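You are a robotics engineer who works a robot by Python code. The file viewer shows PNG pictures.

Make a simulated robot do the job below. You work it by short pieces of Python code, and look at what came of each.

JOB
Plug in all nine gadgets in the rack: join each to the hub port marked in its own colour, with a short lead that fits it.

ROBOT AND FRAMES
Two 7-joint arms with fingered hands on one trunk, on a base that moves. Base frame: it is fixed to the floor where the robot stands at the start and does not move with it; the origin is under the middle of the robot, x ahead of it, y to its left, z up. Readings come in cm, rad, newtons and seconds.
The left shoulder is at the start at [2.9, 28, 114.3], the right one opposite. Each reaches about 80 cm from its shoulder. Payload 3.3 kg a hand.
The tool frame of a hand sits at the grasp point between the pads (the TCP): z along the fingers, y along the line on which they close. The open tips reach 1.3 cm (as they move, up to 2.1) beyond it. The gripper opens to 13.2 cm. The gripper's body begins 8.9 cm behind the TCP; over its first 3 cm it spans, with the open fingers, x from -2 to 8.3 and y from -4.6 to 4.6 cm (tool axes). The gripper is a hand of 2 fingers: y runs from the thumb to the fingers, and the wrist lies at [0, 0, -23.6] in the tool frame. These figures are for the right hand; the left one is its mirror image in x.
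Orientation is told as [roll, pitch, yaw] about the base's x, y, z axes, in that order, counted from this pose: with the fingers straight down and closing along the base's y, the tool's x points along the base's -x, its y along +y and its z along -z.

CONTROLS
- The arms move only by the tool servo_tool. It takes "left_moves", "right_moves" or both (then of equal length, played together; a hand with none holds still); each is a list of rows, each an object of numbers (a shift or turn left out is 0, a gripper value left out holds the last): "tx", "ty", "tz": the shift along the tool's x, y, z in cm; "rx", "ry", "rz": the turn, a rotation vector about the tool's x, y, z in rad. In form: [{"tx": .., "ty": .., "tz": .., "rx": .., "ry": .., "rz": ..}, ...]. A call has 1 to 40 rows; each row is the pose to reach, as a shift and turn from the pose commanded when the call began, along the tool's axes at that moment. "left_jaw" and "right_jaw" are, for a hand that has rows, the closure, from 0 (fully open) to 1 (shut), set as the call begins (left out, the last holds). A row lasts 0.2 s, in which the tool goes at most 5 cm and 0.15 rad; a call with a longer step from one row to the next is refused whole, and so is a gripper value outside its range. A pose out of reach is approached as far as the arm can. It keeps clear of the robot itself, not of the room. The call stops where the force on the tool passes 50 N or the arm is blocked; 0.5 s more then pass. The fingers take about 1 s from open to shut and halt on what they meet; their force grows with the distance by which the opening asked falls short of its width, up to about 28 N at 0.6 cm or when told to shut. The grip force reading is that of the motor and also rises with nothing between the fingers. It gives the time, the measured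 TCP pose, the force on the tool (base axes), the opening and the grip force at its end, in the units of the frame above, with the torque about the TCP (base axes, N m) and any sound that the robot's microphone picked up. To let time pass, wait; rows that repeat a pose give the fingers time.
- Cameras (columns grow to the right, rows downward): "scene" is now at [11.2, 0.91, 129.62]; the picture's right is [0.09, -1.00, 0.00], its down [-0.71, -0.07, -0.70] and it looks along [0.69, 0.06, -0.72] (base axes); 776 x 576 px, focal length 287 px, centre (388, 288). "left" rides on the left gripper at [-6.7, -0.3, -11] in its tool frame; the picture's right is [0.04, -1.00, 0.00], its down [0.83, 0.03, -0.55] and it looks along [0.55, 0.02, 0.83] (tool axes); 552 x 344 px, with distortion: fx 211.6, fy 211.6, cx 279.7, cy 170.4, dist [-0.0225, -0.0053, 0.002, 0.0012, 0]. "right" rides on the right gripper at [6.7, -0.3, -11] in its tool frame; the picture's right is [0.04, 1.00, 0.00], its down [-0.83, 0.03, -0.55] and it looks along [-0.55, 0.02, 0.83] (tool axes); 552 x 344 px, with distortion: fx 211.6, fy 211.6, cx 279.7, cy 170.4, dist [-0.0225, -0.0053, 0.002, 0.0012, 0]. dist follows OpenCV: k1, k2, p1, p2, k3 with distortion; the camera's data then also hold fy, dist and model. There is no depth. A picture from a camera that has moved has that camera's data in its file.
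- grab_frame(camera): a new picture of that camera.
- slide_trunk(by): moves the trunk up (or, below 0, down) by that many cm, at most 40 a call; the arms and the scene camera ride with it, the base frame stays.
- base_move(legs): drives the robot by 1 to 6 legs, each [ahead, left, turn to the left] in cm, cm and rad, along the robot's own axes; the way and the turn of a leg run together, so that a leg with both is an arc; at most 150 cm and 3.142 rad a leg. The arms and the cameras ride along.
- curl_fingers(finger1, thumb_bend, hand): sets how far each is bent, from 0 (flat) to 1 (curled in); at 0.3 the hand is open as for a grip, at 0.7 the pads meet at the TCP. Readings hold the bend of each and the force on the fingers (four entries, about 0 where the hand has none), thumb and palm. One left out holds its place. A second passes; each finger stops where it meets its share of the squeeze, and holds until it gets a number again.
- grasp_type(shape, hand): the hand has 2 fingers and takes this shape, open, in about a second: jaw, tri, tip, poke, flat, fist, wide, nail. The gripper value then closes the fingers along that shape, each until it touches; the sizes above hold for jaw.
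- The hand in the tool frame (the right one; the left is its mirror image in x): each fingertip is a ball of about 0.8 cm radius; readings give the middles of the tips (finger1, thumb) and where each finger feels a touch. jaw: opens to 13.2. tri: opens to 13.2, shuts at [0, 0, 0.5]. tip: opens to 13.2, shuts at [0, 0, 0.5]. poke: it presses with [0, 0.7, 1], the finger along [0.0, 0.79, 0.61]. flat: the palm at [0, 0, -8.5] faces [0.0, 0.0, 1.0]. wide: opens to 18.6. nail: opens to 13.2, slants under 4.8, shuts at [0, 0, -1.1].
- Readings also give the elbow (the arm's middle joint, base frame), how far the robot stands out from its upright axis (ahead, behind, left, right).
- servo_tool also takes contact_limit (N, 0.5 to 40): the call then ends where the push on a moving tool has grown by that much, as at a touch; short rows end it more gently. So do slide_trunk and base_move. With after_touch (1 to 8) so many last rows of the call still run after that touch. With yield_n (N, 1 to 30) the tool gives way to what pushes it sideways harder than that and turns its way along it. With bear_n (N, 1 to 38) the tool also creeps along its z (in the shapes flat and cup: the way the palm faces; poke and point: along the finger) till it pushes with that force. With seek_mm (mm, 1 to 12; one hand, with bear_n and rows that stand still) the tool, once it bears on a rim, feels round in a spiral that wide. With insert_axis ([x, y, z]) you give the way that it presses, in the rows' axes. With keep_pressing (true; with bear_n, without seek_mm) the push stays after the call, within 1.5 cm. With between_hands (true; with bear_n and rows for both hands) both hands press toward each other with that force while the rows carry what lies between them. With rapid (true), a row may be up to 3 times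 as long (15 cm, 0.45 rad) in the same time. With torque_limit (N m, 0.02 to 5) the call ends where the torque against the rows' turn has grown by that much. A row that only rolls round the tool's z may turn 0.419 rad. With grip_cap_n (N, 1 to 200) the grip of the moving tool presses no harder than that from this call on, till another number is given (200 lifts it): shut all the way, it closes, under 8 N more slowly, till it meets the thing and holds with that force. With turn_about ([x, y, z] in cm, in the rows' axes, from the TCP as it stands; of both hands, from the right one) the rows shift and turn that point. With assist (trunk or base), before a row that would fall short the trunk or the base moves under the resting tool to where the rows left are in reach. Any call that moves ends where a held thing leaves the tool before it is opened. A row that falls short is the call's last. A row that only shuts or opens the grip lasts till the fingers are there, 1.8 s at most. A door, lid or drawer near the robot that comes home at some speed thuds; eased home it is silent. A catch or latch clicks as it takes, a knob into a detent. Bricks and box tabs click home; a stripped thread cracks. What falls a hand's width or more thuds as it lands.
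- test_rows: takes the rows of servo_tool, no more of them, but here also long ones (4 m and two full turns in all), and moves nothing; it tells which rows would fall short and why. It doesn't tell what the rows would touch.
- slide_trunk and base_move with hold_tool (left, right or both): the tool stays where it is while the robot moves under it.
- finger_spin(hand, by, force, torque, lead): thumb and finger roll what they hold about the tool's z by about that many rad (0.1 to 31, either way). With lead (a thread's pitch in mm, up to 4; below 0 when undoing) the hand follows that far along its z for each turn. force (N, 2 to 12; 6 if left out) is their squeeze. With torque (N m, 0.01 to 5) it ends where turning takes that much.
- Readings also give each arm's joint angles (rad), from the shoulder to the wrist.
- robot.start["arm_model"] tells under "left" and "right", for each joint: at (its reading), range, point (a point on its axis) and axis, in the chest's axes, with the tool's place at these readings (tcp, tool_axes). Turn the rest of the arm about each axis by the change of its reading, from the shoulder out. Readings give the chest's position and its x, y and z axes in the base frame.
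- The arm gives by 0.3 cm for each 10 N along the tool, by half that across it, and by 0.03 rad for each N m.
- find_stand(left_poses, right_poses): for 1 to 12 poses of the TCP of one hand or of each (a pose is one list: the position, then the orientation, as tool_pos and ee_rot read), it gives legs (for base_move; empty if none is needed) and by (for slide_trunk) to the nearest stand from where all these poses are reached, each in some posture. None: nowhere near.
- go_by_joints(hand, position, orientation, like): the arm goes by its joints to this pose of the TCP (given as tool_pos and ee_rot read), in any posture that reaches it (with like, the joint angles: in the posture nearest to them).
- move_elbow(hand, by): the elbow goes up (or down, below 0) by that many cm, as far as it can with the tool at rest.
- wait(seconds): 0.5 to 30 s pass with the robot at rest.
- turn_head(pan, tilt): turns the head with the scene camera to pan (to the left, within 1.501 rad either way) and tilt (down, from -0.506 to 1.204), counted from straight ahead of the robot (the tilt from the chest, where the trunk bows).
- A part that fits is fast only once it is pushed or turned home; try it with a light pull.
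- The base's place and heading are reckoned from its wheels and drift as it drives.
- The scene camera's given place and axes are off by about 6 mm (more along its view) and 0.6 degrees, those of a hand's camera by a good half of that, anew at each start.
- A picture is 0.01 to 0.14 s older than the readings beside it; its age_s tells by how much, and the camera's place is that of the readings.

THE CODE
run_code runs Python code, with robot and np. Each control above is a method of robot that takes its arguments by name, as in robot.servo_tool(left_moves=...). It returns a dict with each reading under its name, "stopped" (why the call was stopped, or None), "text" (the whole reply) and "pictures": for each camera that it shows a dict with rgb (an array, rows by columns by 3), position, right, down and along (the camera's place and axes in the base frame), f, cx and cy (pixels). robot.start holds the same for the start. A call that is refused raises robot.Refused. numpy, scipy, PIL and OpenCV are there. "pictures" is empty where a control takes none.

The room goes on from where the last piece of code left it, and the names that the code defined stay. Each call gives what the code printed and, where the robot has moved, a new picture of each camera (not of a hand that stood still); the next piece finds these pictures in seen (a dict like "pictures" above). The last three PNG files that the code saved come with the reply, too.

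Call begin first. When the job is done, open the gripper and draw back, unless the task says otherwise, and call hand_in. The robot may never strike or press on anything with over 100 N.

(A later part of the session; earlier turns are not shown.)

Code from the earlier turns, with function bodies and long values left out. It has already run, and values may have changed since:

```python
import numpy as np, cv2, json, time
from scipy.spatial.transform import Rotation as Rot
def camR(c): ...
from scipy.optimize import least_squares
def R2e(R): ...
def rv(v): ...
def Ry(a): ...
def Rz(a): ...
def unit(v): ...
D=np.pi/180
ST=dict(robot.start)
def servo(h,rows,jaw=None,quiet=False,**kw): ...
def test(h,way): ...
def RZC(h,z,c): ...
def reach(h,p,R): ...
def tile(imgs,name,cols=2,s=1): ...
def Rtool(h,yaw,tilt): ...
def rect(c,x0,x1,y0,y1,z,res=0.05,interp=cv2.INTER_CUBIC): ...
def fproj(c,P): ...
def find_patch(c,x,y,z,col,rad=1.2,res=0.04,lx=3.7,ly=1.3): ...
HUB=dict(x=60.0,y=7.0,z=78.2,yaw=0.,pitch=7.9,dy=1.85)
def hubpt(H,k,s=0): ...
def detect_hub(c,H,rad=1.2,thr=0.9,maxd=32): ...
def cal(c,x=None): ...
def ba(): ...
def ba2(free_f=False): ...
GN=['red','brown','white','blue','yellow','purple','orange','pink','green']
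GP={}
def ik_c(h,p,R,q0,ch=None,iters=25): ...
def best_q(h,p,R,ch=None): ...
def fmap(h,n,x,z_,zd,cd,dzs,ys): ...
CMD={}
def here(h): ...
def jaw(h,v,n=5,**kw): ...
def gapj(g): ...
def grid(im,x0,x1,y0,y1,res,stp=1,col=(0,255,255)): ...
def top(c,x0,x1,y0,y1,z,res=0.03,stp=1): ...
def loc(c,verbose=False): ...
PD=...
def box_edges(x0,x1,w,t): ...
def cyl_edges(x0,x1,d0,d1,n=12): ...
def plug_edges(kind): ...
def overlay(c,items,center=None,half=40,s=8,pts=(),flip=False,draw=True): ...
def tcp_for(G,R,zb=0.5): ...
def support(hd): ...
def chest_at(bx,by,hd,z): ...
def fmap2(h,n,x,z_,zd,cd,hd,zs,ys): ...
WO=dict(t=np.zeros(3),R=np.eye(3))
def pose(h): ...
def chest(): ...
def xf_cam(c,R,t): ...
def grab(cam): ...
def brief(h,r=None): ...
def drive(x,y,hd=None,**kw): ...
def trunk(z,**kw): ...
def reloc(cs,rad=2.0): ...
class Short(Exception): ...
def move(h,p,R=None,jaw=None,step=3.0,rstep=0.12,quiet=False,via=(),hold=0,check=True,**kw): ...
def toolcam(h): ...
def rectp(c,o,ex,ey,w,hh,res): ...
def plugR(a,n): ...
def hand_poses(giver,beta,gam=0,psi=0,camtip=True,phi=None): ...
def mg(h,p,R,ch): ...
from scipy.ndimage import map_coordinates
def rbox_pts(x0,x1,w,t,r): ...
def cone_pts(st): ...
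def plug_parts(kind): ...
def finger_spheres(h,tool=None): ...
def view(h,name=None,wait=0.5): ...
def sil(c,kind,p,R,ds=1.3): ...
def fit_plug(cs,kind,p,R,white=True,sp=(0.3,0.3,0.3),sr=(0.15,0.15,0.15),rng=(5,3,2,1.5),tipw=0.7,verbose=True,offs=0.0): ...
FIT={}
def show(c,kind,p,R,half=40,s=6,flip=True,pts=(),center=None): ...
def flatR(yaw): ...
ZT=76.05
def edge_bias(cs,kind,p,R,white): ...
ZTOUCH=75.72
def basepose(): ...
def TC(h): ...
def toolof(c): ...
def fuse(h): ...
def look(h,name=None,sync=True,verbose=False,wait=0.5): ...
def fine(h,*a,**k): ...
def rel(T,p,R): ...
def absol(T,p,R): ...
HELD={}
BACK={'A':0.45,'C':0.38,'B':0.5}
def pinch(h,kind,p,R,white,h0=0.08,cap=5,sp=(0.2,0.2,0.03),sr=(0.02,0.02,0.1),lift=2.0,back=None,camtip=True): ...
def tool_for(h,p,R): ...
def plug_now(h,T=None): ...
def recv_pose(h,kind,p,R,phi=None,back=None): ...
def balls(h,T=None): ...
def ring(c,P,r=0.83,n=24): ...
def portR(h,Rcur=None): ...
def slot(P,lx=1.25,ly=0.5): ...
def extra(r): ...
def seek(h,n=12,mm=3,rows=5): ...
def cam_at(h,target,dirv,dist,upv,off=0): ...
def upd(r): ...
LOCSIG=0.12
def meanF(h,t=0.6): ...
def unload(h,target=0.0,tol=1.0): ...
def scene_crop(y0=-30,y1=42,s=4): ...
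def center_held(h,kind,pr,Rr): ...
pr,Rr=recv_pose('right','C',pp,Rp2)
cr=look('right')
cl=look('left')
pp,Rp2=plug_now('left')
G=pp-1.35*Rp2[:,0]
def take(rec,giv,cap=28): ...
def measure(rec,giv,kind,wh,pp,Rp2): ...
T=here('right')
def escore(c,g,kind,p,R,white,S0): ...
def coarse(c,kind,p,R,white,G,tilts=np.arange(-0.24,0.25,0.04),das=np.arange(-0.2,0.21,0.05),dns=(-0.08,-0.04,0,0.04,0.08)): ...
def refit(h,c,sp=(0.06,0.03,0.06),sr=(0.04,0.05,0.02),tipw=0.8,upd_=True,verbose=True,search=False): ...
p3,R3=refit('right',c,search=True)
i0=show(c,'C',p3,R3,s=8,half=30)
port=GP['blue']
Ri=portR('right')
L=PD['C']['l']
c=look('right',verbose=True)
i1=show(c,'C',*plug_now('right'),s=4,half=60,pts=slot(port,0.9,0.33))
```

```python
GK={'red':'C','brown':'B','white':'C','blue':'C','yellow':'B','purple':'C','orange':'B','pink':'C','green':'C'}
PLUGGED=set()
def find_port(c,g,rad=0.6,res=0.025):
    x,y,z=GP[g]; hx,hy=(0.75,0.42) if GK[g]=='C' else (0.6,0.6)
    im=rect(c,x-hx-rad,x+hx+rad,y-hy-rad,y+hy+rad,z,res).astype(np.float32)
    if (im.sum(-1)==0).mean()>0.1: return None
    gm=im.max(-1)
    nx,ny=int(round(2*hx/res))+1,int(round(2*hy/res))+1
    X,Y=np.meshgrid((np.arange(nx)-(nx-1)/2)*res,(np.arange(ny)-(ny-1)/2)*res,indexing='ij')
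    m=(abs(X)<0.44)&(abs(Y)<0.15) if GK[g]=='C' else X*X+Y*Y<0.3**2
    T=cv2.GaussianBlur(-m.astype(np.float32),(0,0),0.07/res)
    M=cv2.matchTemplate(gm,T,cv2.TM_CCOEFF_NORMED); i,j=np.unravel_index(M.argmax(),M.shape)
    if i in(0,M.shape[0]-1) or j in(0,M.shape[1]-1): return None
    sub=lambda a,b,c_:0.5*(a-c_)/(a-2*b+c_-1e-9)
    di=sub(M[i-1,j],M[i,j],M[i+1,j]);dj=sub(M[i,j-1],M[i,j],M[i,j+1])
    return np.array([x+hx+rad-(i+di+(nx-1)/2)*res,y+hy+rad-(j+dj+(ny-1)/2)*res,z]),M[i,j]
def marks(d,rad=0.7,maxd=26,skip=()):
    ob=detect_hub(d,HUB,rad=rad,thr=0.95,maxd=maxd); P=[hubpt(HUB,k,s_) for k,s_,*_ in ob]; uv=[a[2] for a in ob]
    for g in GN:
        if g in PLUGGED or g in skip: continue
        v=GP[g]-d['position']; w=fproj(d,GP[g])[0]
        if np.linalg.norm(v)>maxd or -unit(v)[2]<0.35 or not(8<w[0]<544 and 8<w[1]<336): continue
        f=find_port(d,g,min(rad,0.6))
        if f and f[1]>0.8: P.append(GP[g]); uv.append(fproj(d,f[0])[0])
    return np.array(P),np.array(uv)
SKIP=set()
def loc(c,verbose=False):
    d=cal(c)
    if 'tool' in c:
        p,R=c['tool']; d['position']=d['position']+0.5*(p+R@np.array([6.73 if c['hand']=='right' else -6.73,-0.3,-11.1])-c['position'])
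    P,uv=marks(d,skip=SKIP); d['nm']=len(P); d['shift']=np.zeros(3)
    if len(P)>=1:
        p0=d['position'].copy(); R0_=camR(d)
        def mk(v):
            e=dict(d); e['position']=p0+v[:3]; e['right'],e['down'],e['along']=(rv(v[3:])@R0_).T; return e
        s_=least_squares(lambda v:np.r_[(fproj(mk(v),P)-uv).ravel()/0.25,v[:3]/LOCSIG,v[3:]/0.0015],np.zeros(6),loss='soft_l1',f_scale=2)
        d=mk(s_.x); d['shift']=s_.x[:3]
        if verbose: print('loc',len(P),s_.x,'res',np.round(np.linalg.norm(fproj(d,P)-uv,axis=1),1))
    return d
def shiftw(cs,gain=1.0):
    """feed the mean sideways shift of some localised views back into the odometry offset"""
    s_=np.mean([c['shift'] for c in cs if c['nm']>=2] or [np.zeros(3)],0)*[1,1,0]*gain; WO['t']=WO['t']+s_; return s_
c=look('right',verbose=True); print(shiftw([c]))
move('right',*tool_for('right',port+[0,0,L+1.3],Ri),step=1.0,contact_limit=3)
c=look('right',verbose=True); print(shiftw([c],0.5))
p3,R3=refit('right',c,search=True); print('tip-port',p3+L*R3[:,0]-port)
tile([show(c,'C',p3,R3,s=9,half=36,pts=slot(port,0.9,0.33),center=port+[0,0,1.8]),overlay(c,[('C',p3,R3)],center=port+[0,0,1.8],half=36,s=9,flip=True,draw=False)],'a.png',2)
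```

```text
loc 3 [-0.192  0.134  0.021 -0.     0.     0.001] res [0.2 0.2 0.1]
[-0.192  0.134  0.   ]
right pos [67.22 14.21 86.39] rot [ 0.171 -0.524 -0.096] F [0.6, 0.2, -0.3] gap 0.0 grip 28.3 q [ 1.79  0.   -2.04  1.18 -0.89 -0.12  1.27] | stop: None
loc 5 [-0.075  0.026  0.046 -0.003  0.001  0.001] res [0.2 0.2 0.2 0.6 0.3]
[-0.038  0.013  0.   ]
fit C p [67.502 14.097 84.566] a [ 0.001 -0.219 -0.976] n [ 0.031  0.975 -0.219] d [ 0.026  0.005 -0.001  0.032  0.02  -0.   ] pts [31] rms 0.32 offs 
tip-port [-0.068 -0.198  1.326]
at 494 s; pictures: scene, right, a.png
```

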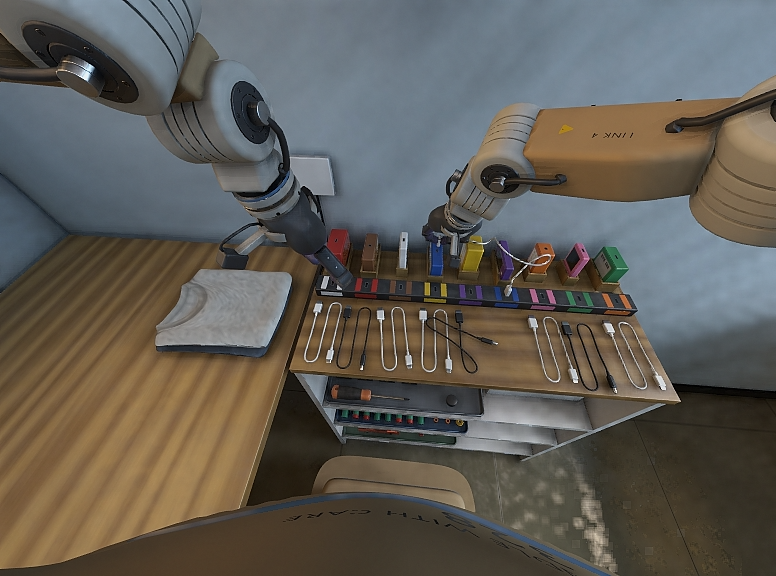

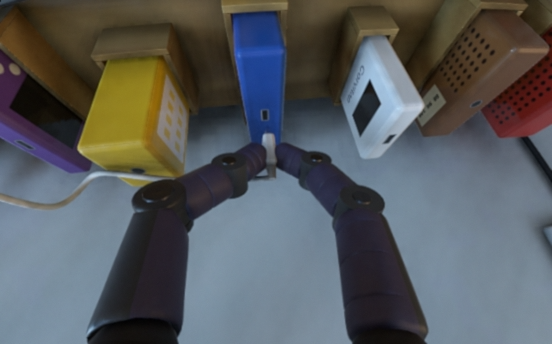

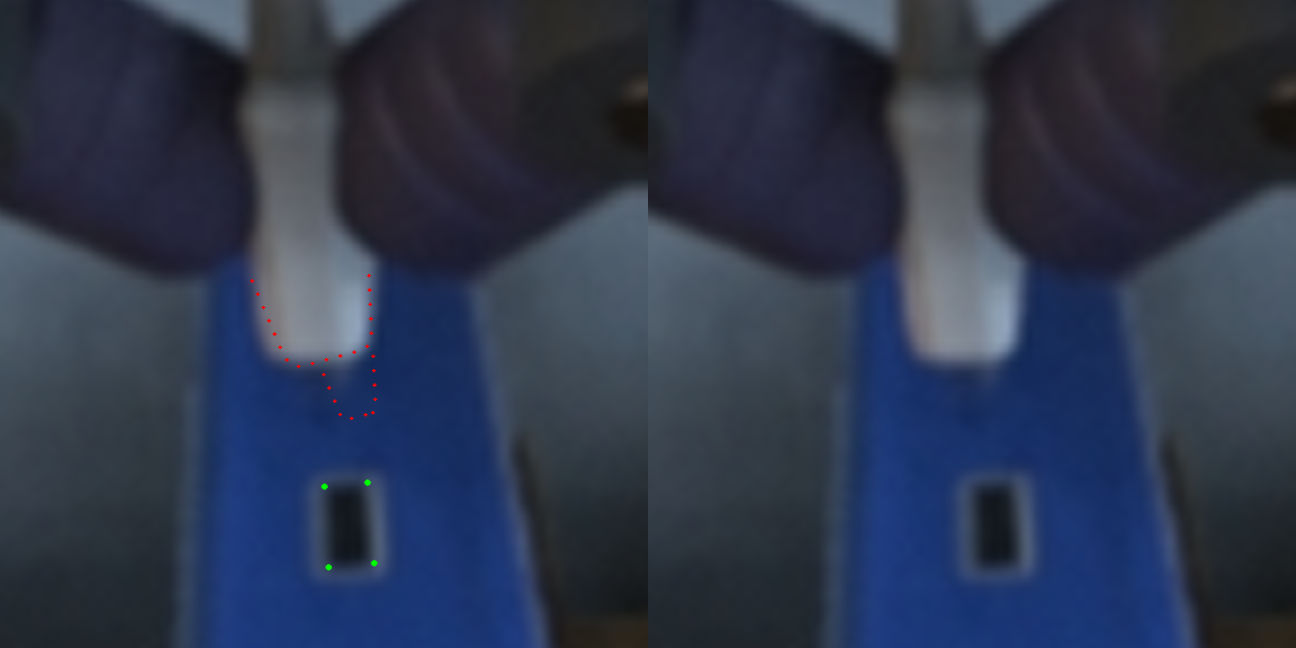

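```python
def strip(c,p,R,kind,res=0.02,hw=1.0):
    """picture resampled on the plug's axis-thickness plane: rows run from the cord to the tip"""
    d=PD[kind]; A=np.arange(-d['L']-1.1,d['l']+0.5,res); Nn=np.arange(-hw,hw+1e-9,res)
    AA,NN=np.meshgrid(A,Nn,indexing='ij'); P=p+AA.reshape(-1,1)*R[:,0]+NN.reshape(-1,1)*R[:,2]
    uv=fproj(c,P).reshape(*AA.shape,2).astype(np.float32)
    return cv2.remap(c['rgb'],uv[...,0],uv[...,1],cv2.INTER_CUBIC).astype(np.float32),A,Nn
def pair(im,A,Nn,a0,a1,width,tol,cen=0,rad=0.35):
    prof=im[(A>=a0)&(A<=a1)].mean(0); g=np.linalg.norm(prof[4:]-prof[:-4],axis=1); x=Nn[2:-2]; best=(-1,0,0)
    for w in np.arange(width-tol,width+tol+1e-9,0.02):
        cs=np.arange(cen-rad,cen+rad,0.01); s_=np.sqrt(np.interp(cs-w/2,x,g)*np.interp(cs+w/2,x,g))
        if s_.max()>best[0]: best=(s_.max(),cs[s_.argmax()],w)
    return best
def refit(h,c,upd_=True,verbose=True,along=True,**_):
    kind,_,_,wh=HELD[h]; p,R=plug_now(h,c['T']); d=PD[kind]
    G=c['T'][0]+0.5*c['T'][1][:,2]
    for it in range(2):
        im,A,Nn=strip(c,p,R,kind); v=R.T@(c['position']-p); k=abs(v[0]/v[1]); off=d['W']/2*k*(0.6 if kind=='B' else 0.85)
        f=pair(im,A,Nn,-0.45+0.3*off,-0.1+0.5*off,d['T']+0.06,0.12)
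        r_=pair(im,A,Nn,-d['L']-0.7,-d['L']-0.35,0.48,0.1)
        aG=(R.T@(G-p))[0]; nG=(R.T@(G-p))[2]
        X=np.array([[1,-0.2],[1,-d['L']-0.5],[1,aG],[0,1]]); y=np.array([f[1],r_[1],nG,0]); w=np.array([min(f[0]/25,1)/0.02,min(r_[0]/25,1)/0.03,1/0.12,1/0.15])
        n0,sl=np.linalg.lstsq(X*w[:,None],y*w,rcond=None)[0]
        da=0
        if along:
            prof=im[:,abs(Nn-f[1])<d['T']/2-0.08].mean(1); g=np.linalg.norm(prof[4:]-prof[:-4],axis=1); x=A[2:-2]
            if wh: g=np.maximum(-(prof[4:]-prof[:-4]).sum(1),0)
            m=abs(x-off)<0.3; da=x[m][g[m].argmax()]-off
        p=p+R@[da,0,n0]; R=R@Ry(-np.arctan(sl))
    if verbose: print('refit front %.0f w%.2f relief %.0f w%.2f'%(f[0],f[2],r_[0],r_[2]),'a',R[:,0],'ball',R.T@(G-p))
    if upd_: HELD[h]=(kind,*rel(c['T'],p,R),wh)
    return p,R
def show2(c,kind,p,R,**k):
    c=dict(c); c.pop('occ',None); return show(c,kind,p,R,**k)
_,pr,Rr_,wh=HELD['right']
a=unit([0.507,0.12,0.862]); Rn=plugR(a,(0,1,0)); HELD['right']=('C',np.array([0,0,0.5])+1.38*a-0.03*Rn[:,1],Rn,True)
p3,R3=refit('right',c); print('tip-port',p3+L*R3[:,0]-port)
tile([show2(c,'C',p3,R3,s=9,half=36,pts=slot(port,0.9,0.33),center=port+[0,0,2.2])],'a.png',1)
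```

```text
refit front 86 w0.80 relief 65 w0.52 a [ 0.001  0.027 -1.   ] ball [-1.469  0.03   0.14 ]
tip-port [-0.068  0.061  1.273]
at 494 s; pictures: a.png
```

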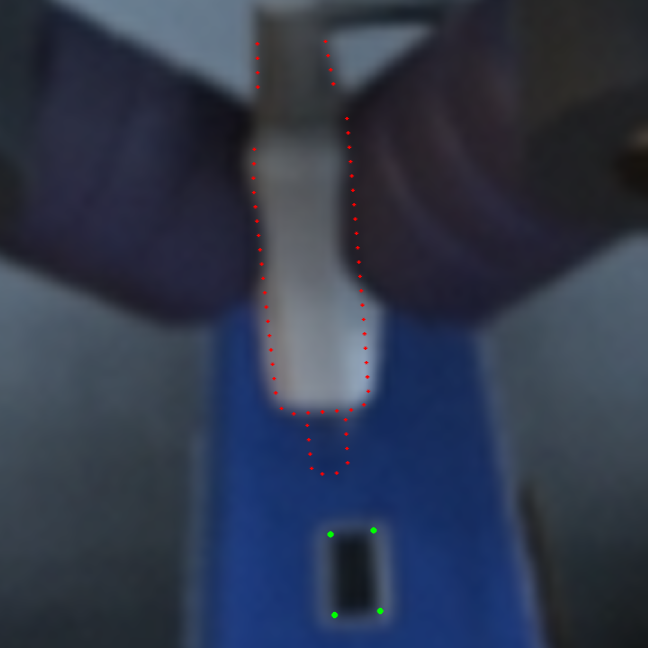

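```python
def set_roll(h,rho):
    """rho > 0: the plug's right-hand face shows in the hand camera"""
    kind,pr,Rr_,wh=HELD[h]; G=np.array([0,0,0.5]); a=Rr_[:,0]
    v=TC(h)[0]-G; v=unit(v-a*(a@v)); n0=np.cross(a,v); n0*=np.sign(n0@Rr_[:,2])
    Rn=plugR(a,rv(a*rho)@n0); HELD[h]=(kind,G+Rn@Rr_.T@(pr-G),Rn,wh)
set_roll('right',0.16); print(plug_now('right')[1])
def hover(h,port,Ri,dz,**k):
    return fine(h,*tool_for(h,port+[0,0,PD[HELD[h][0]]['l']+dz],Ri),step=0.3,rstep=0.04,**k)
hover('right',port,Ri,1.0,contact_limit=3)
ims=[]
for dz in(0.35,0.3):
    c=look('right',verbose=True); p3,R3=refit('right',c); print('tip-port',p3+L*R3[:,0]-port)
    ims.append(show2(c,'C',p3,R3,s=9,half=30,pts=slot(port,0.9,0.33),center=port+[0,0,1.7]))
    hover('right',port,Ri,dz,contact_limit=3,quiet=True)
tile(ims,'a.png',2)
```

```text
[[ 0.001 -0.993  0.122]
 [ 0.027  0.122  0.992]
 [-1.     0.003  0.027]]
right pos [67.3  14.08 85.95] rot [ 0.136 -0.526  0.037] F [-0.5, 0.4, 0.5] gap 0.0 grip 28.6 q [ 1.77  0.02 -2.08  1.18 -0.82 -0.09  1.14] | stop: None
loc 4 [-0.062 -0.006 -0.014  0.001 -0.    -0.   ] res [0.1 0.1 0.1 0.1]
refit front 81 w0.80 relief 64 w0.50 a [ 0.001  0.    -1.   ] ball [-1.451  0.03   0.139]
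tip-port [-0.018 -0.063  0.861]
loc 3 [-0.046 -0.029  0.101 -0.    -0.     0.   ] res [0.  0.1 0.1]
refit front 84 w0.80 relief 61 w0.50 a [ 0.001  0.003 -1.   ] ball [-1.454  0.03   0.138]
tip-port [-0.055  0.194  0.512]
at 498 s; pictures: scene, right, a.png
```

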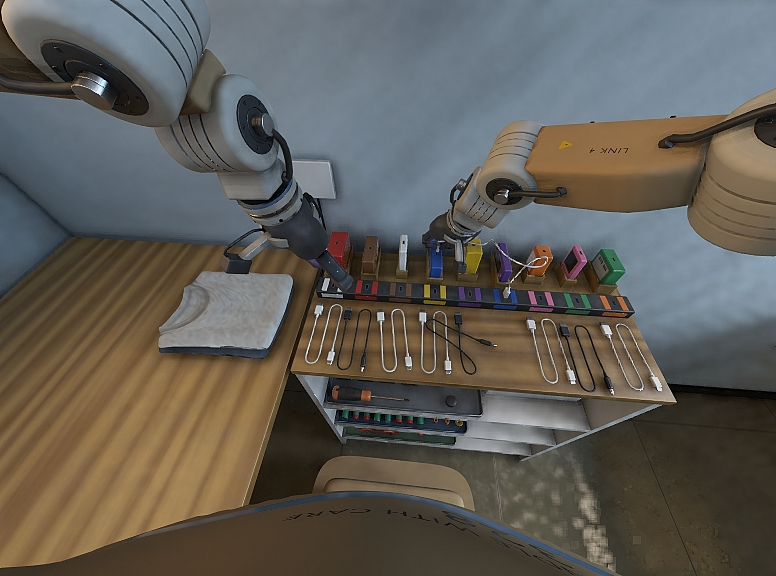

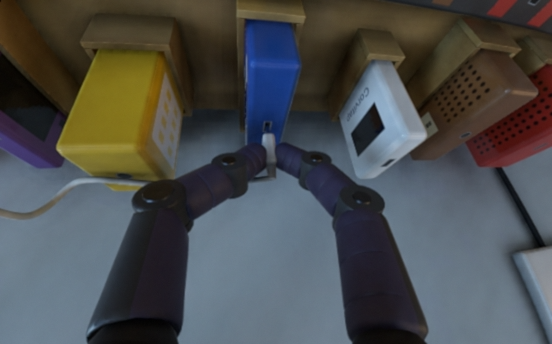

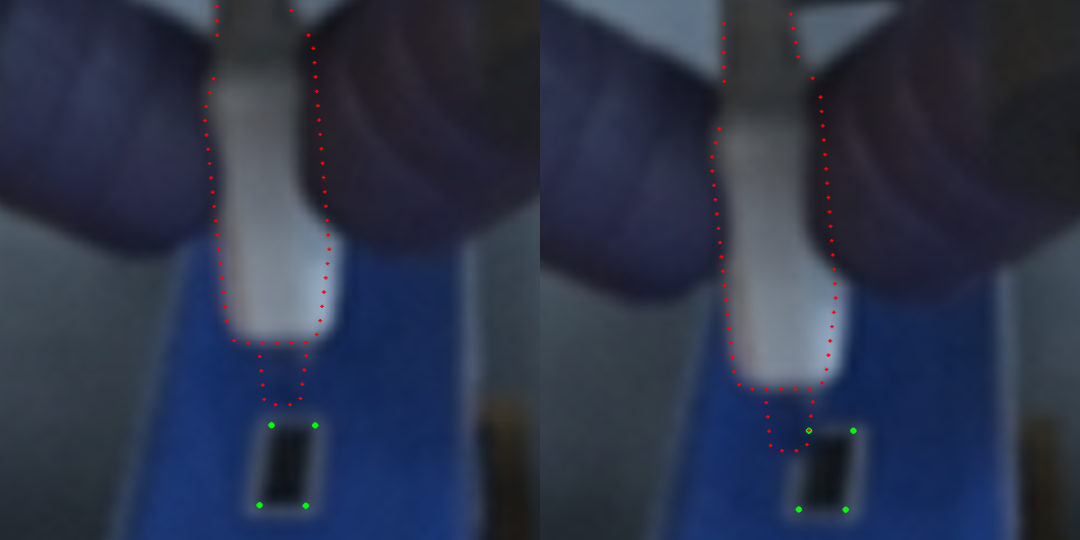

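```python
ims=[]
for it in range(4):
    c=look('right'); p3,R3=refit('right',c,verbose=False); e=p3+L*R3[:,0]-port; print('tip-port',e,'a',R3[:,0],'n',R3[:,2],'tool',R2e(c['T'][1]),c['nm'])
    ims.append(show2(c,'C',p3,R3,s=8,half=22,pts=slot(port,0.9,0.33),center=port+[0,0,0.9]))
    T=here('right'); fine('right',T[0]-e*[1,1,1]+[0,0,0.25],None,step=0.3,quiet=True,check=False)
tile(ims,'a.png',4)
```

```text
tip-port [ 0.012 -0.017  0.294] a [ 0.     0.003 -1.   ] n [-0.006  1.     0.003] tool [ 0.137 -0.528  0.047] 3
tip-port [0.06  0.062 0.228] a [ 0.     0.005 -1.   ] n [-0.006  1.     0.005] tool [ 0.137 -0.527  0.047] 3
tip-port [-0.02  -0.129  0.276] a [-0.    -0.003 -1.   ] n [-0.007  1.    -0.003] tool [ 0.137 -0.527  0.047] 3
tip-port [0.03  0.097 0.172] a [-0.001  0.004 -1.   ] n [-0.006  1.     0.004] tool [ 0.138 -0.527  0.046] 2
at 502 s; pictures: scene, a.png
```

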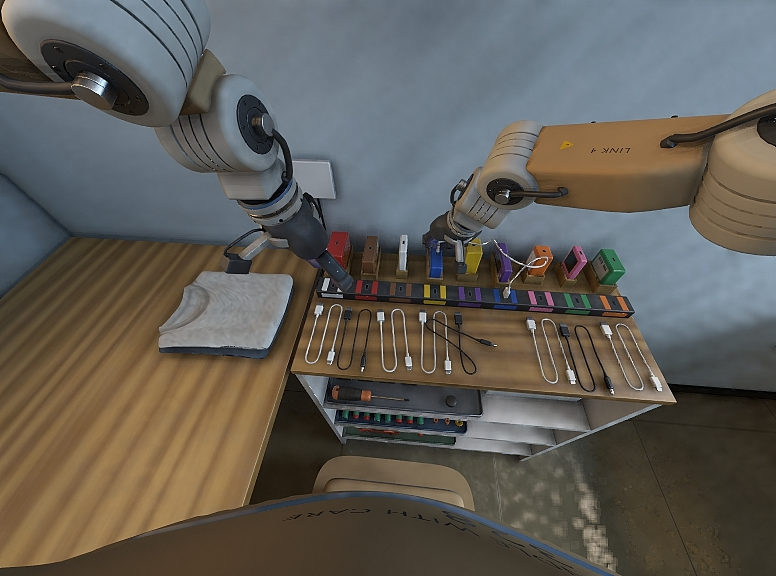

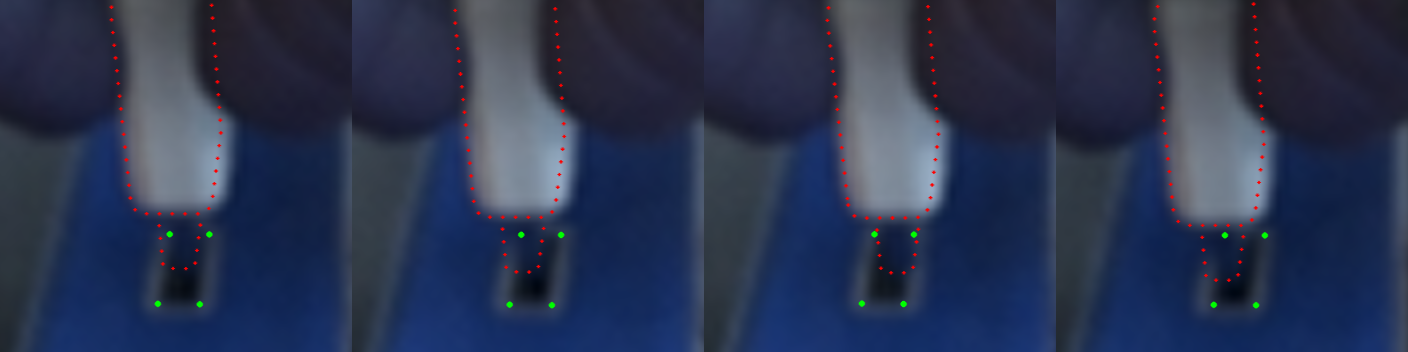

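```python
def nudge(h,d,n=4,**k):
    T=here(h); t=T[1].T@np.array(d,float)
    rows=[dict(tx=float(t[0]*i/n),ty=float(t[1]*i/n),tz=float(t[2]*i/n)) for i in range(1,n+1)]
    r=servo(h,rows,quiet=True,**k)
    if r['stopped']: CMD.pop(h,None)
    else: CMD[h]=(T[0]+d,T[1])
    return r
def state(h,port,along=True):
    c=look(h); p,R=refit(h,c,verbose=False,along=along); e=p+PD[HELD[h][0]]['l']*R[:,0]-port
    print('tip-port',e,'tilt %.3f'%R[1,0],'F',ST.get(h+'_mean force'),'nm',c['nm']); return c,p,R,e
ims=[]
for it in range(6):
    c,p3,R3,e=state('right',port)
    ims.append(show2(c,'C',p3,R3,s=6,half=20,pts=slot(port,0.9,0.33),center=port+[0,0,0.8]))
    if ST['right_mean force'][2]>1.0 or e[2]<-0.15: break
    r_=nudge('right',np.array([-0.4*e[0],-0.4*e[1],-0.1]),contact_limit=3)
tile(ims,'a.png',6)
```

```text
tip-port [-0.016 -0.088  0.319] tilt 0.000 F [0.24, -0.04, -0.24] nm 3
tip-port [ 0.05  -0.01   0.251] tilt 0.001 F [-0.22, 0.12, 0.16] nm 3
tip-port [-0.028 -0.079  0.082] tilt 0.019 F [0.65, 0.88, 1.0] nm 2
tip-port [-0.099 -0.048 -0.138] tilt 0.015 F [0.24, 0.34, 2.15] nm 0
at 508 s; pictures: scene, right, a.png
```

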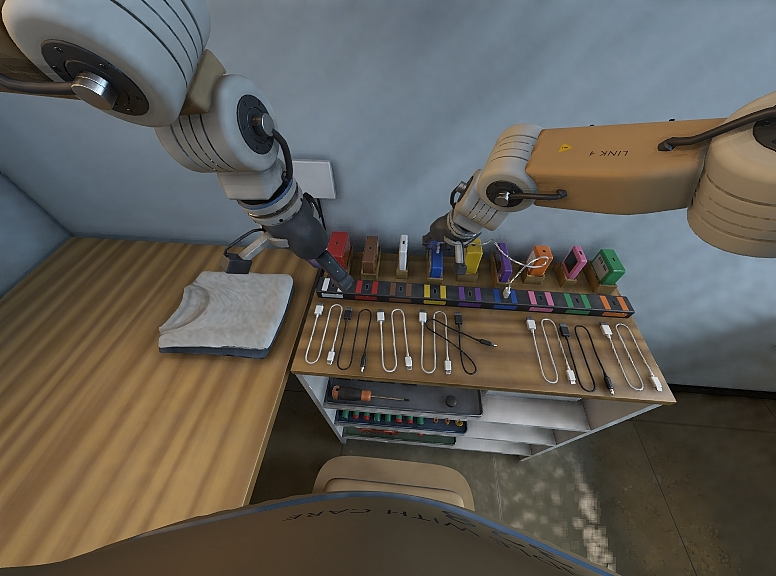

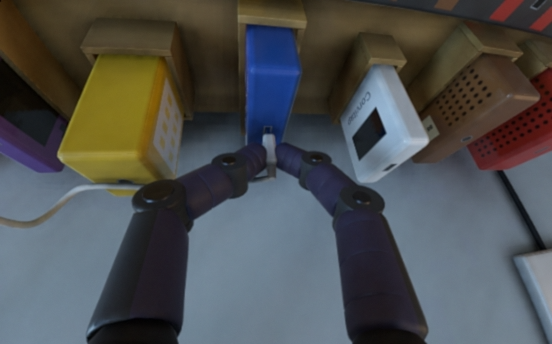

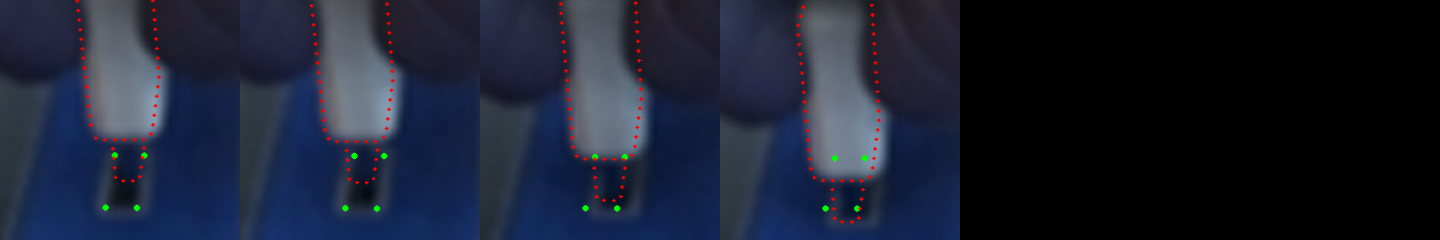

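```python
def push(h,dz,lim,step=0.06):
    r=nudge(h,np.array([0,0,-dz]),n=int(np.ceil(dz/step)),contact_limit=lim); print([l for l in extra(r) if not l.startswith('stopped')],'stop' if r['stopped'] else 'end',ST[h+'_wrist_force']); return r
def plain(c,P,half=22,s=8): return overlay(c,[('C',P,np.eye(3))],center=P,half=half,s=s,flip=True,draw=False)
ims=[plain(c,p3)]
push('right',0.7,6)
c,p3,R3,e=state('right',port); ims.append(plain(c,p3))
tile(ims,'a.png',4)
```

```text
right pos [67.25 14.19 84.76] rot [ 0.14  -0.531  0.047] F [-0.1, 0.6, 2.0] gap 0.01 grip 28.1 q [ 1.74  0.02 -2.08  1.16 -0.79 -0.1   1.12] | stop: stopped in row 12 (right hand): the force on the tool changed by as much as was asked; the commanded pose now lies on the row's line, as far along as the tool got
[] stop [-0.1, 0.6, 2.0]
tip-port [ 0.017  0.036 -0.316] tilt 0.023 F [0.43, 0.43, 2.2] nm 0
at 511 s; pictures: scene, a.png
```

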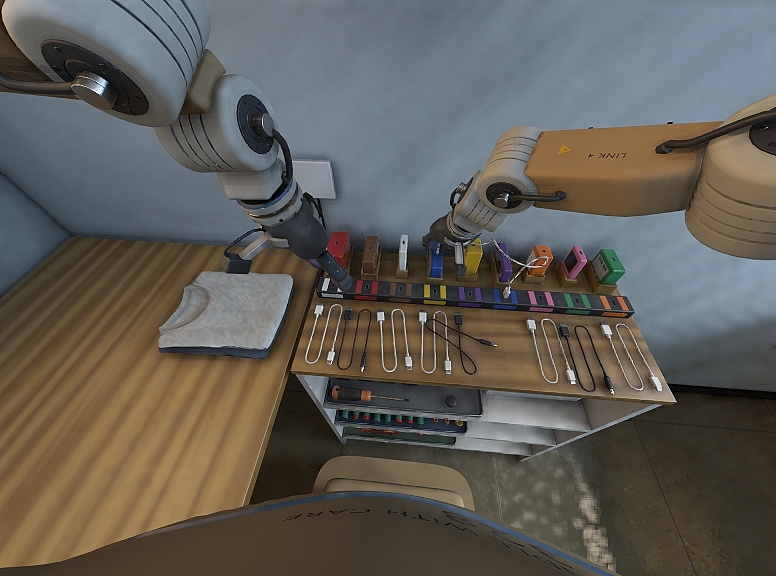

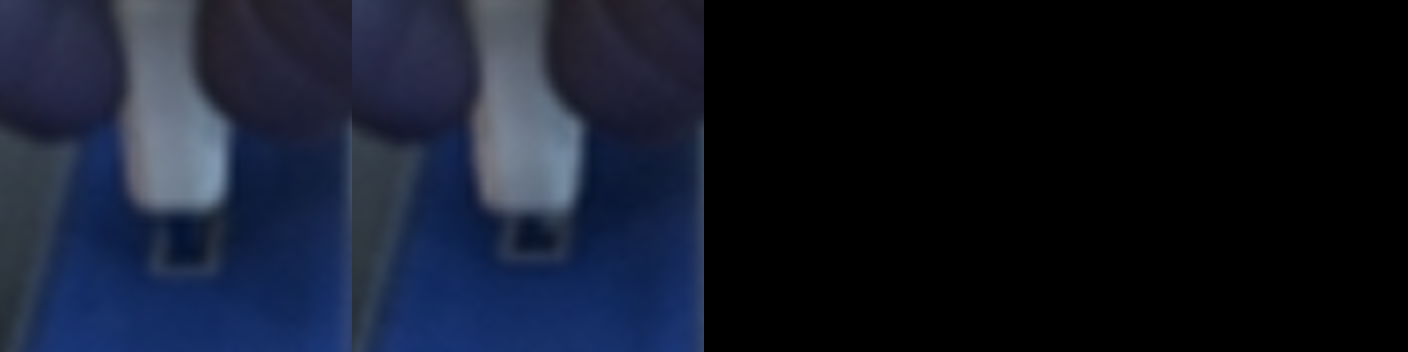

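```python
push('right',1.1,15,0.08)
c,p3,R3,e=state('right',port); ims.append(plain(c,p3))
tile(ims,'a.png',4)
```

```text
['heard: snap'] end [1.1, 0.7, 13.7]
tip-port [ 0.043  0.063 -0.699] tilt -0.002 F [1.1, 0.55, 13.63] nm 0
at 515 s; pictures: scene, right, a.png
```

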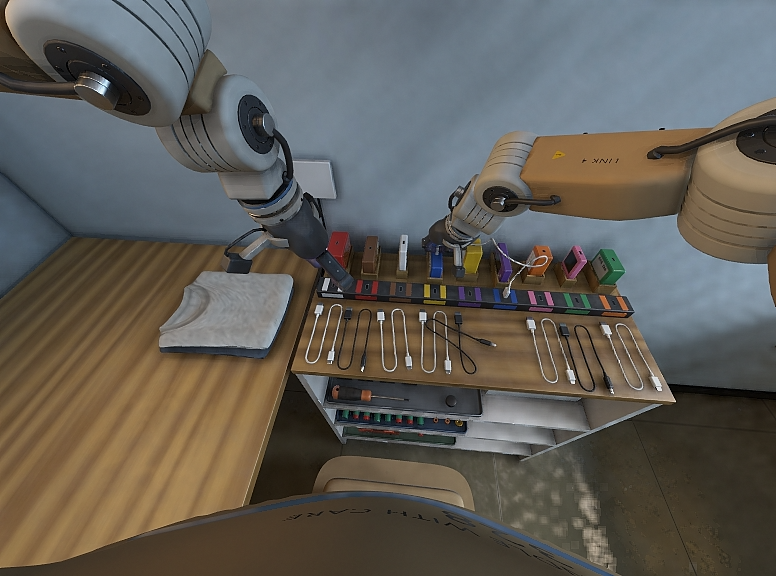

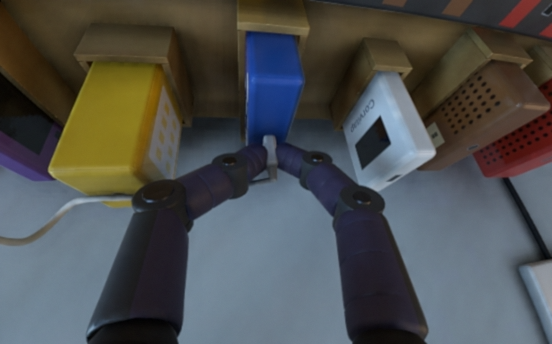

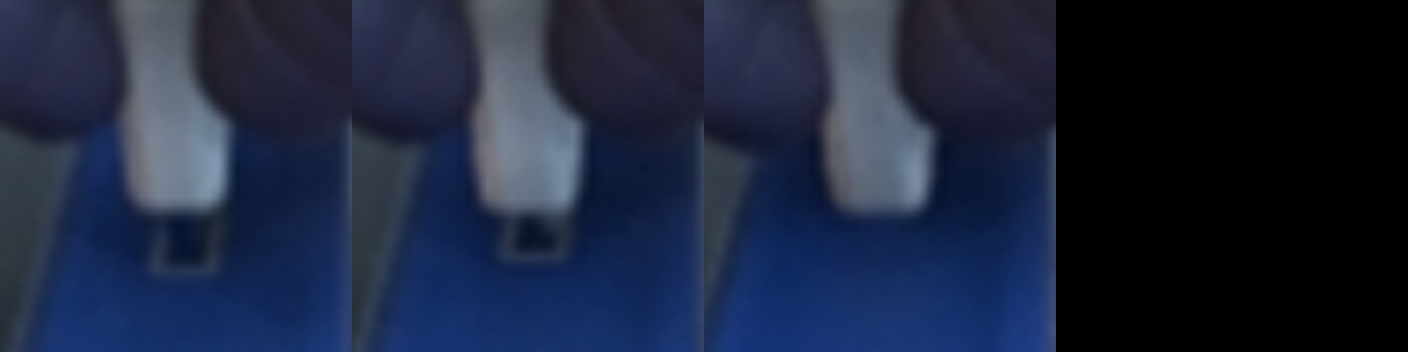

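```python
def release(h,back=(-4,0,5)):
    unload(h,1.0,1.0)
    jaw(h,gapj(2.2),n=4,quiet=True); HELD.pop(h)
    T=here(h); move(h,T[0]-2.2*T[1][:,2]+[-1,0,0],None,step=0.8,contact_limit=3,quiet=True)
    T=here(h); move(h,T[0]+back,None,step=1.5,contact_limit=3)
release('right'); PLUGGED.add('blue')
c=look('right'); i0=show2(c,'C',port,Ri,s=6,half=40)
move('right',(54,6,100),Rtool('right',10,15),step=2,contact_limit=3)
tile([i0,scene_crop(-12,25,4)],'a.png',2)
```

```text
right pos [61.2  13.53 91.41] rot [ 0.131 -0.526  0.049] F [-0.5, -0.2, -0.6] gap 2.38 grip 0.1 q [ 1.92  0.15 -1.96  1.58 -0.99 -0.19  1.34] | stop: None
right pos [54.14  6.06 99.97] rot [ 0.005 -0.263  0.166] F [0.8, 0.4, 0.7] gap 2.38 grip 0.0 q [ 2.22  0.29 -1.91  1.7  -1.24  0.3   1.24] | stop: None
at 532 s; pictures: scene, right, a.png
```

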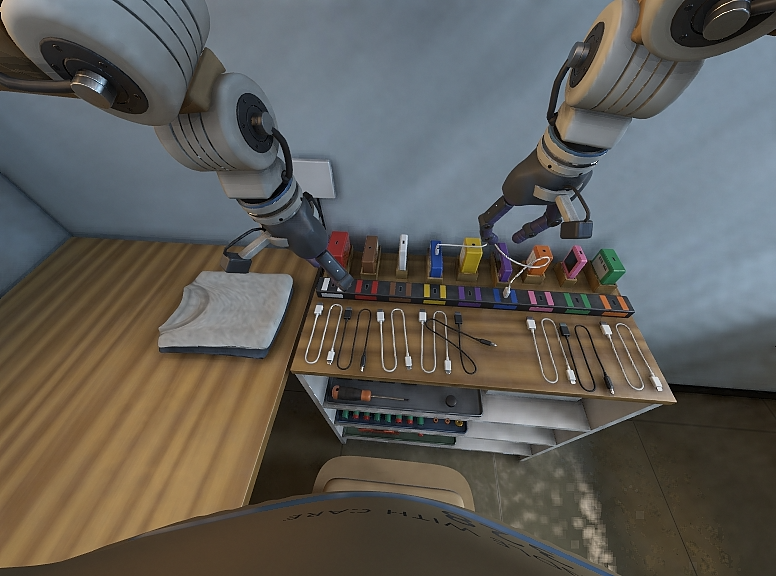

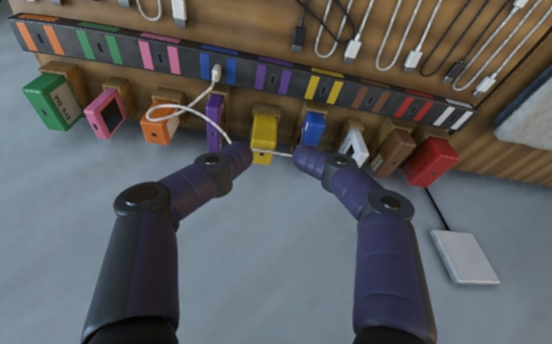

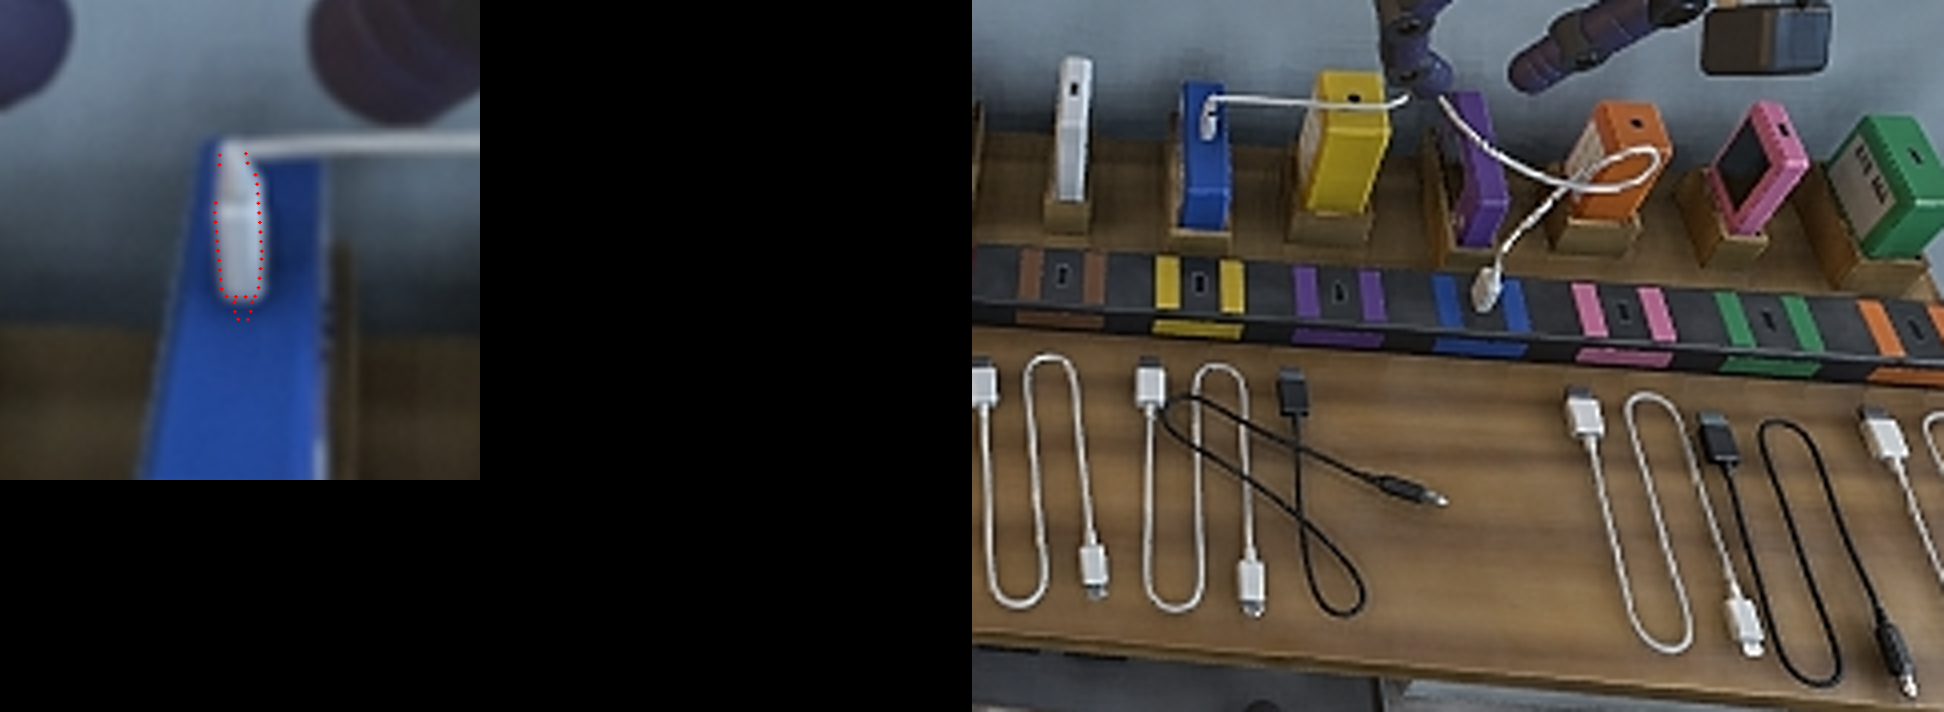

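```python
def park(h,yrel=None,z=99):
    b=basepose(); sg=1 if h=='left' else -1; yrel=sg*24 if yrel is None else yrel
    Rb=Rz(b[2]); p=np.array([b[0],b[1],0])+Rb@[39,yrel,z]
    move(h,p,Rb@Rtool(h,-sg*20,8),step=3.5,quiet=True)
def stand(y,hd=0,x=9.0,hold=None):
    kw={'hold_tool':hold} if hold else {}
    b=basepose()
    if abs(b[2])>0.1 and abs(hd)<5: drive(b[0],b[1],hd,**kw)
    if abs(basepose()[1]-y)>1.0 or abs(basepose()[0]-x)>1.0 or abs(basepose()[2]-hd*D)>0.03: drive(x,y,hd,**kw)
def survey(h,kind,guess,yaw,white,z=None,tiltp=0,sp=(0.4,0.4,0.04),sr=(0.03,0.03,0.2),via=True,win=4.5):
    """hover over a plug that lies near guess (centre of the body's front face), pointing toward yaw"""
    z=ZT+PD[kind]['T']/2 if z is None else z
    p=np.array([guess[0],guess[1],z]); R=flatR(yaw)@Ry(tiltp); Rg=RZC(h,(0,0,-1),R[:,0]*[1,1,0]); G=p-0.45*R[:,0]
    if ST[h+'_shape']!='nail': upd(robot.grasp_type(shape='nail',hand=h))
    if via:
        T=here(h); mid=Rtool(h,-90 if h=='left' else 90,0)
        move(h,(min(G[0],50),G[1],91),Rg,via=[((47,(T[0][1]+G[1])/2,94),mid)] if np.linalg.norm(Rot.from_matrix(T[1].T@Rg).as_rotvec())>1.8 else [],step=3.5,jaw=gapj(PD[kind]['W']+0.55),quiet=True)
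        c0=look(h); print('drift',shiftw([c0]),c0['nm']); CMD.pop(h)
    move(h,(G[0],G[1],79.5),Rg,via=[((G[0],G[1],84),Rg)],step=2,contact_limit=3)
    c=look(h); p,R=fit_plug([c],kind,p,R,white,sp=sp,sr=sr,rng=(6,4,2,1.5))
    tile([show(c,kind,p,R,s=5,flip=False),top(c,G[0]-win,G[0]+win,G[1]-win-1,G[1]+win+1,76.4,2*win/400)],'a.png',2)
    return p,R
park('right')
stand(-1)
pp,Rp=survey('left','A',(54.75,8.8),0,False)
```

```text
base [ 9.006 -0.975 -0.012] None
drift [0. 0. 0.] 0
left pos [54.18  8.89 79.63] rot [ 0.008 -0.005 -0.   ] F [-0.3, 0.5, 0.4] gap 2.03 grip 0.1 q [ 1.76 -0.06 -2.22  1.19 -1.01  0.36 -1.82] | stop: None
fit A p [54.859  8.987 76.421] a [0.999 0.045 0.029] n [-0.03   0.016  0.999] d [ 0.109  0.187 -0.004 -0.016 -0.029  0.044] pts [82] rms 0.26 offs
at 549 s; pictures: scene, right, left, a.png
```

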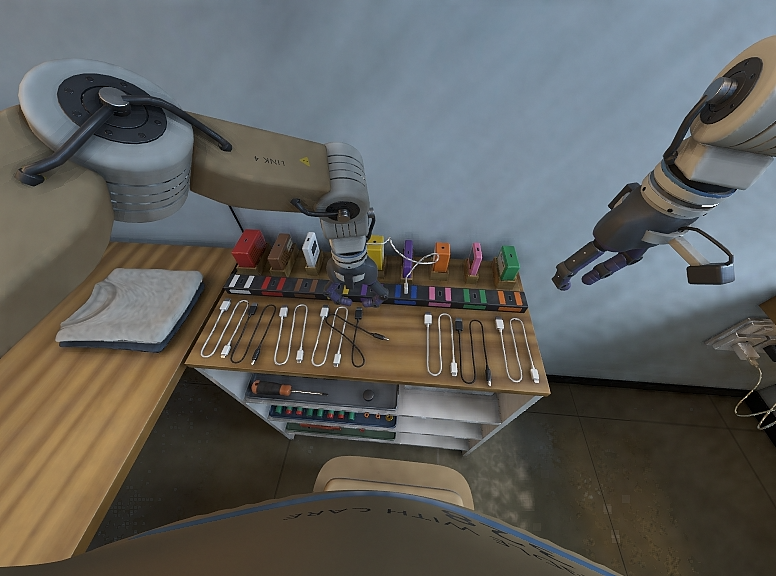

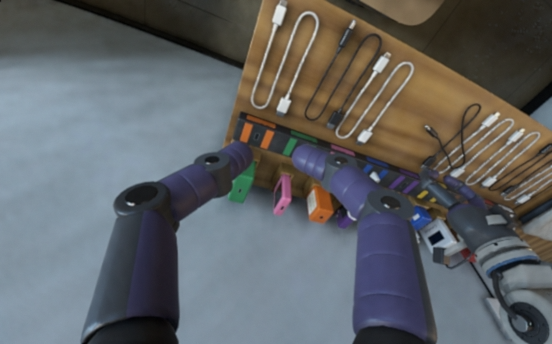

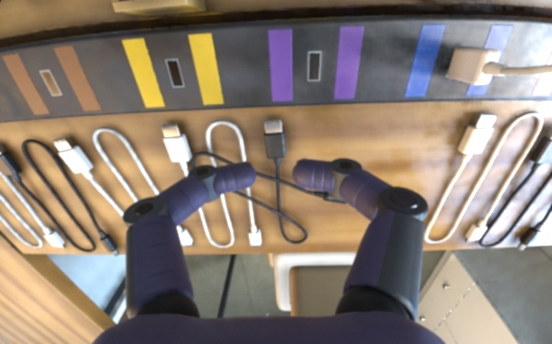

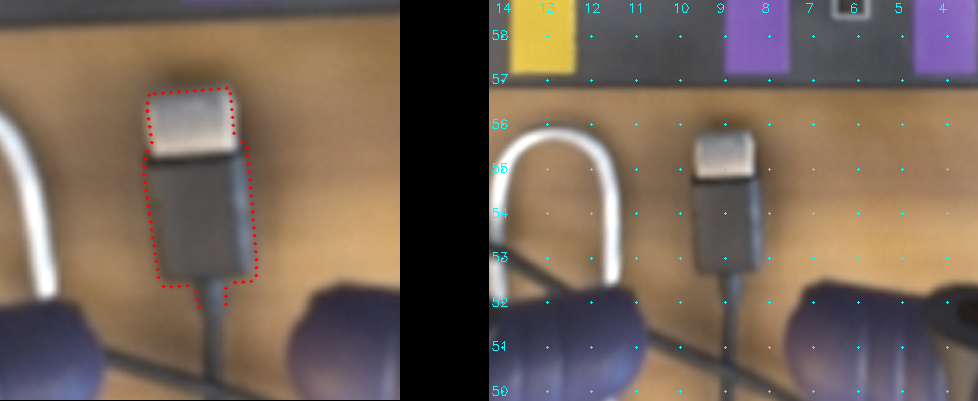

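```python
def pinch(h,kind,p,R,white,h0=0.12,cap=6,sp=(0.2,0.2,0.03),sr=(0.02,0.02,0.1),lift=2.0,back=None,camtip=True,g0=None):
    back=BACK[kind] if back is None else back
    def tgt(p,R):
        a=R[:,0]*[1,1,0]; G=p-back*R[:,0]; return G,RZC(h,(0,0,-1),a if camtip else -a)
    G,Rg=tgt(p,R); g0=g0 or PD[kind]['W']+0.55
    fine(h,(G[0],G[1],ZTOUCH+h0+1.0),Rg,step=1.0,jaw=gapj(g0),hold=2,quiet=True)
    c=look(h); p,R=fit_plug([c],kind,p,R,white,sp=sp,sr=sr,rng=(3,2,1.5),verbose=False); i1=show(c,kind,p,R,flip=False,s=4)
    G,Rg=tgt(p,R)
    fine(h,(G[0],G[1],ZTOUCH+h0),Rg,via=[((G[0],G[1],ZTOUCH+h0+0.7),Rg)],step=0.15,contact_limit=1.5)
    jaw(h,1.0,n=6,grip_cap_n=cap,quiet=True)
    T=here(h); pr=center_held(h,kind,*rel(T,p,R))
    fine(h,T[0]+[0,0,lift],None,step=0.6,quiet=True)
    c=look(h); p,R=fit_plug([c],kind,*absol(c['T'],*pr),white,sp=(0.12,0.05,0.08),sr=(0.04,0.08,0.03),rng=(3,2,1.5),verbose=False)
    HELD[h]=(kind,*rel(c['T'],p,R),white); print('held',HELD[h][1],HELD[h][2][:,0],'gap',ST[h+'_finger_gap'],ST[h+'_finger forces'],ST.get(h+'_touch'))
    IM[:]=[i1,show(c,kind,p,R,flip=False,s=4)]; tile(IM,'a.png',3)
    if min(ST[h+'_finger forces'][0],ST[h+'_finger forces'][4])<2 or ST[h+'_finger_gap']<0.2: raise Exception('pinch failed')
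IM=[]
def present(h,PH,by,beta=40,hd=0,x=9.0,psi=0):
    Rp,Rg,Rr=hand_poses(h,beta,psi=psi); T=here(h); pt,Rt=tool_for(h,np.array(PH,float),Rp)
    d=np.arctan2(*(Rp[:2,0][::-1]))-np.arctan2(*(plug_now(h)[1][:2,0][::-1])); d=(d+np.pi)%(2*np.pi)-np.pi
    v1=T[0]+(pt-T[0])*[0.35,0.2,0.45]; v2=T[0]+(pt-T[0])*[0.8,0.6,0.85]
    move(h,pt,Rt,via=[(v1,T[1]),(v2,Rz(0.65*d)@T[1])],step=1.5,rstep=0.1,quiet=True)
    stand(by,hd,x,hold=h); brief(h)
pinch('left','A',pp,Rp,False,h0=0.14)
present('left',(50.5,13,88),20)
```

```text
left pos [55.05  8.84 75.7 ] rot [0.007 0.004 0.036] F [0.4, 0.2, 0.3] gap 2.05 grip 0.1 q [ 1.64 -0.11 -2.25  1.02 -0.98  0.36 -1.86] | stop: stopped in row 7 (left hand): the force on the tool changed by as much as was asked; the commanded pose now lies on the row's line, as far along as the tool got
held [ 0.228 -0.122 -0.705] [-0.982 -0.025 -0.188] gap 1.17 [5.0, 0.0, 0.0, 0.1, 4.9, 0.1] [[0.03, 0.74, -1.09], [-0.06, -0.84, -1.01]]
base [ 9.202 19.725 -0.003] None
left pos [50.97 12.18 87.38] rot [0.038 1.063 1.615] F [-0.3, -0.2, 0.0] gap 1.11 grip 6.4 q [ 1.25  0.35 -1.52  1.48 -0.53  0.22 -0.5 ] | stop: None
at 568 s; pictures: scene, right, left, a.png
```

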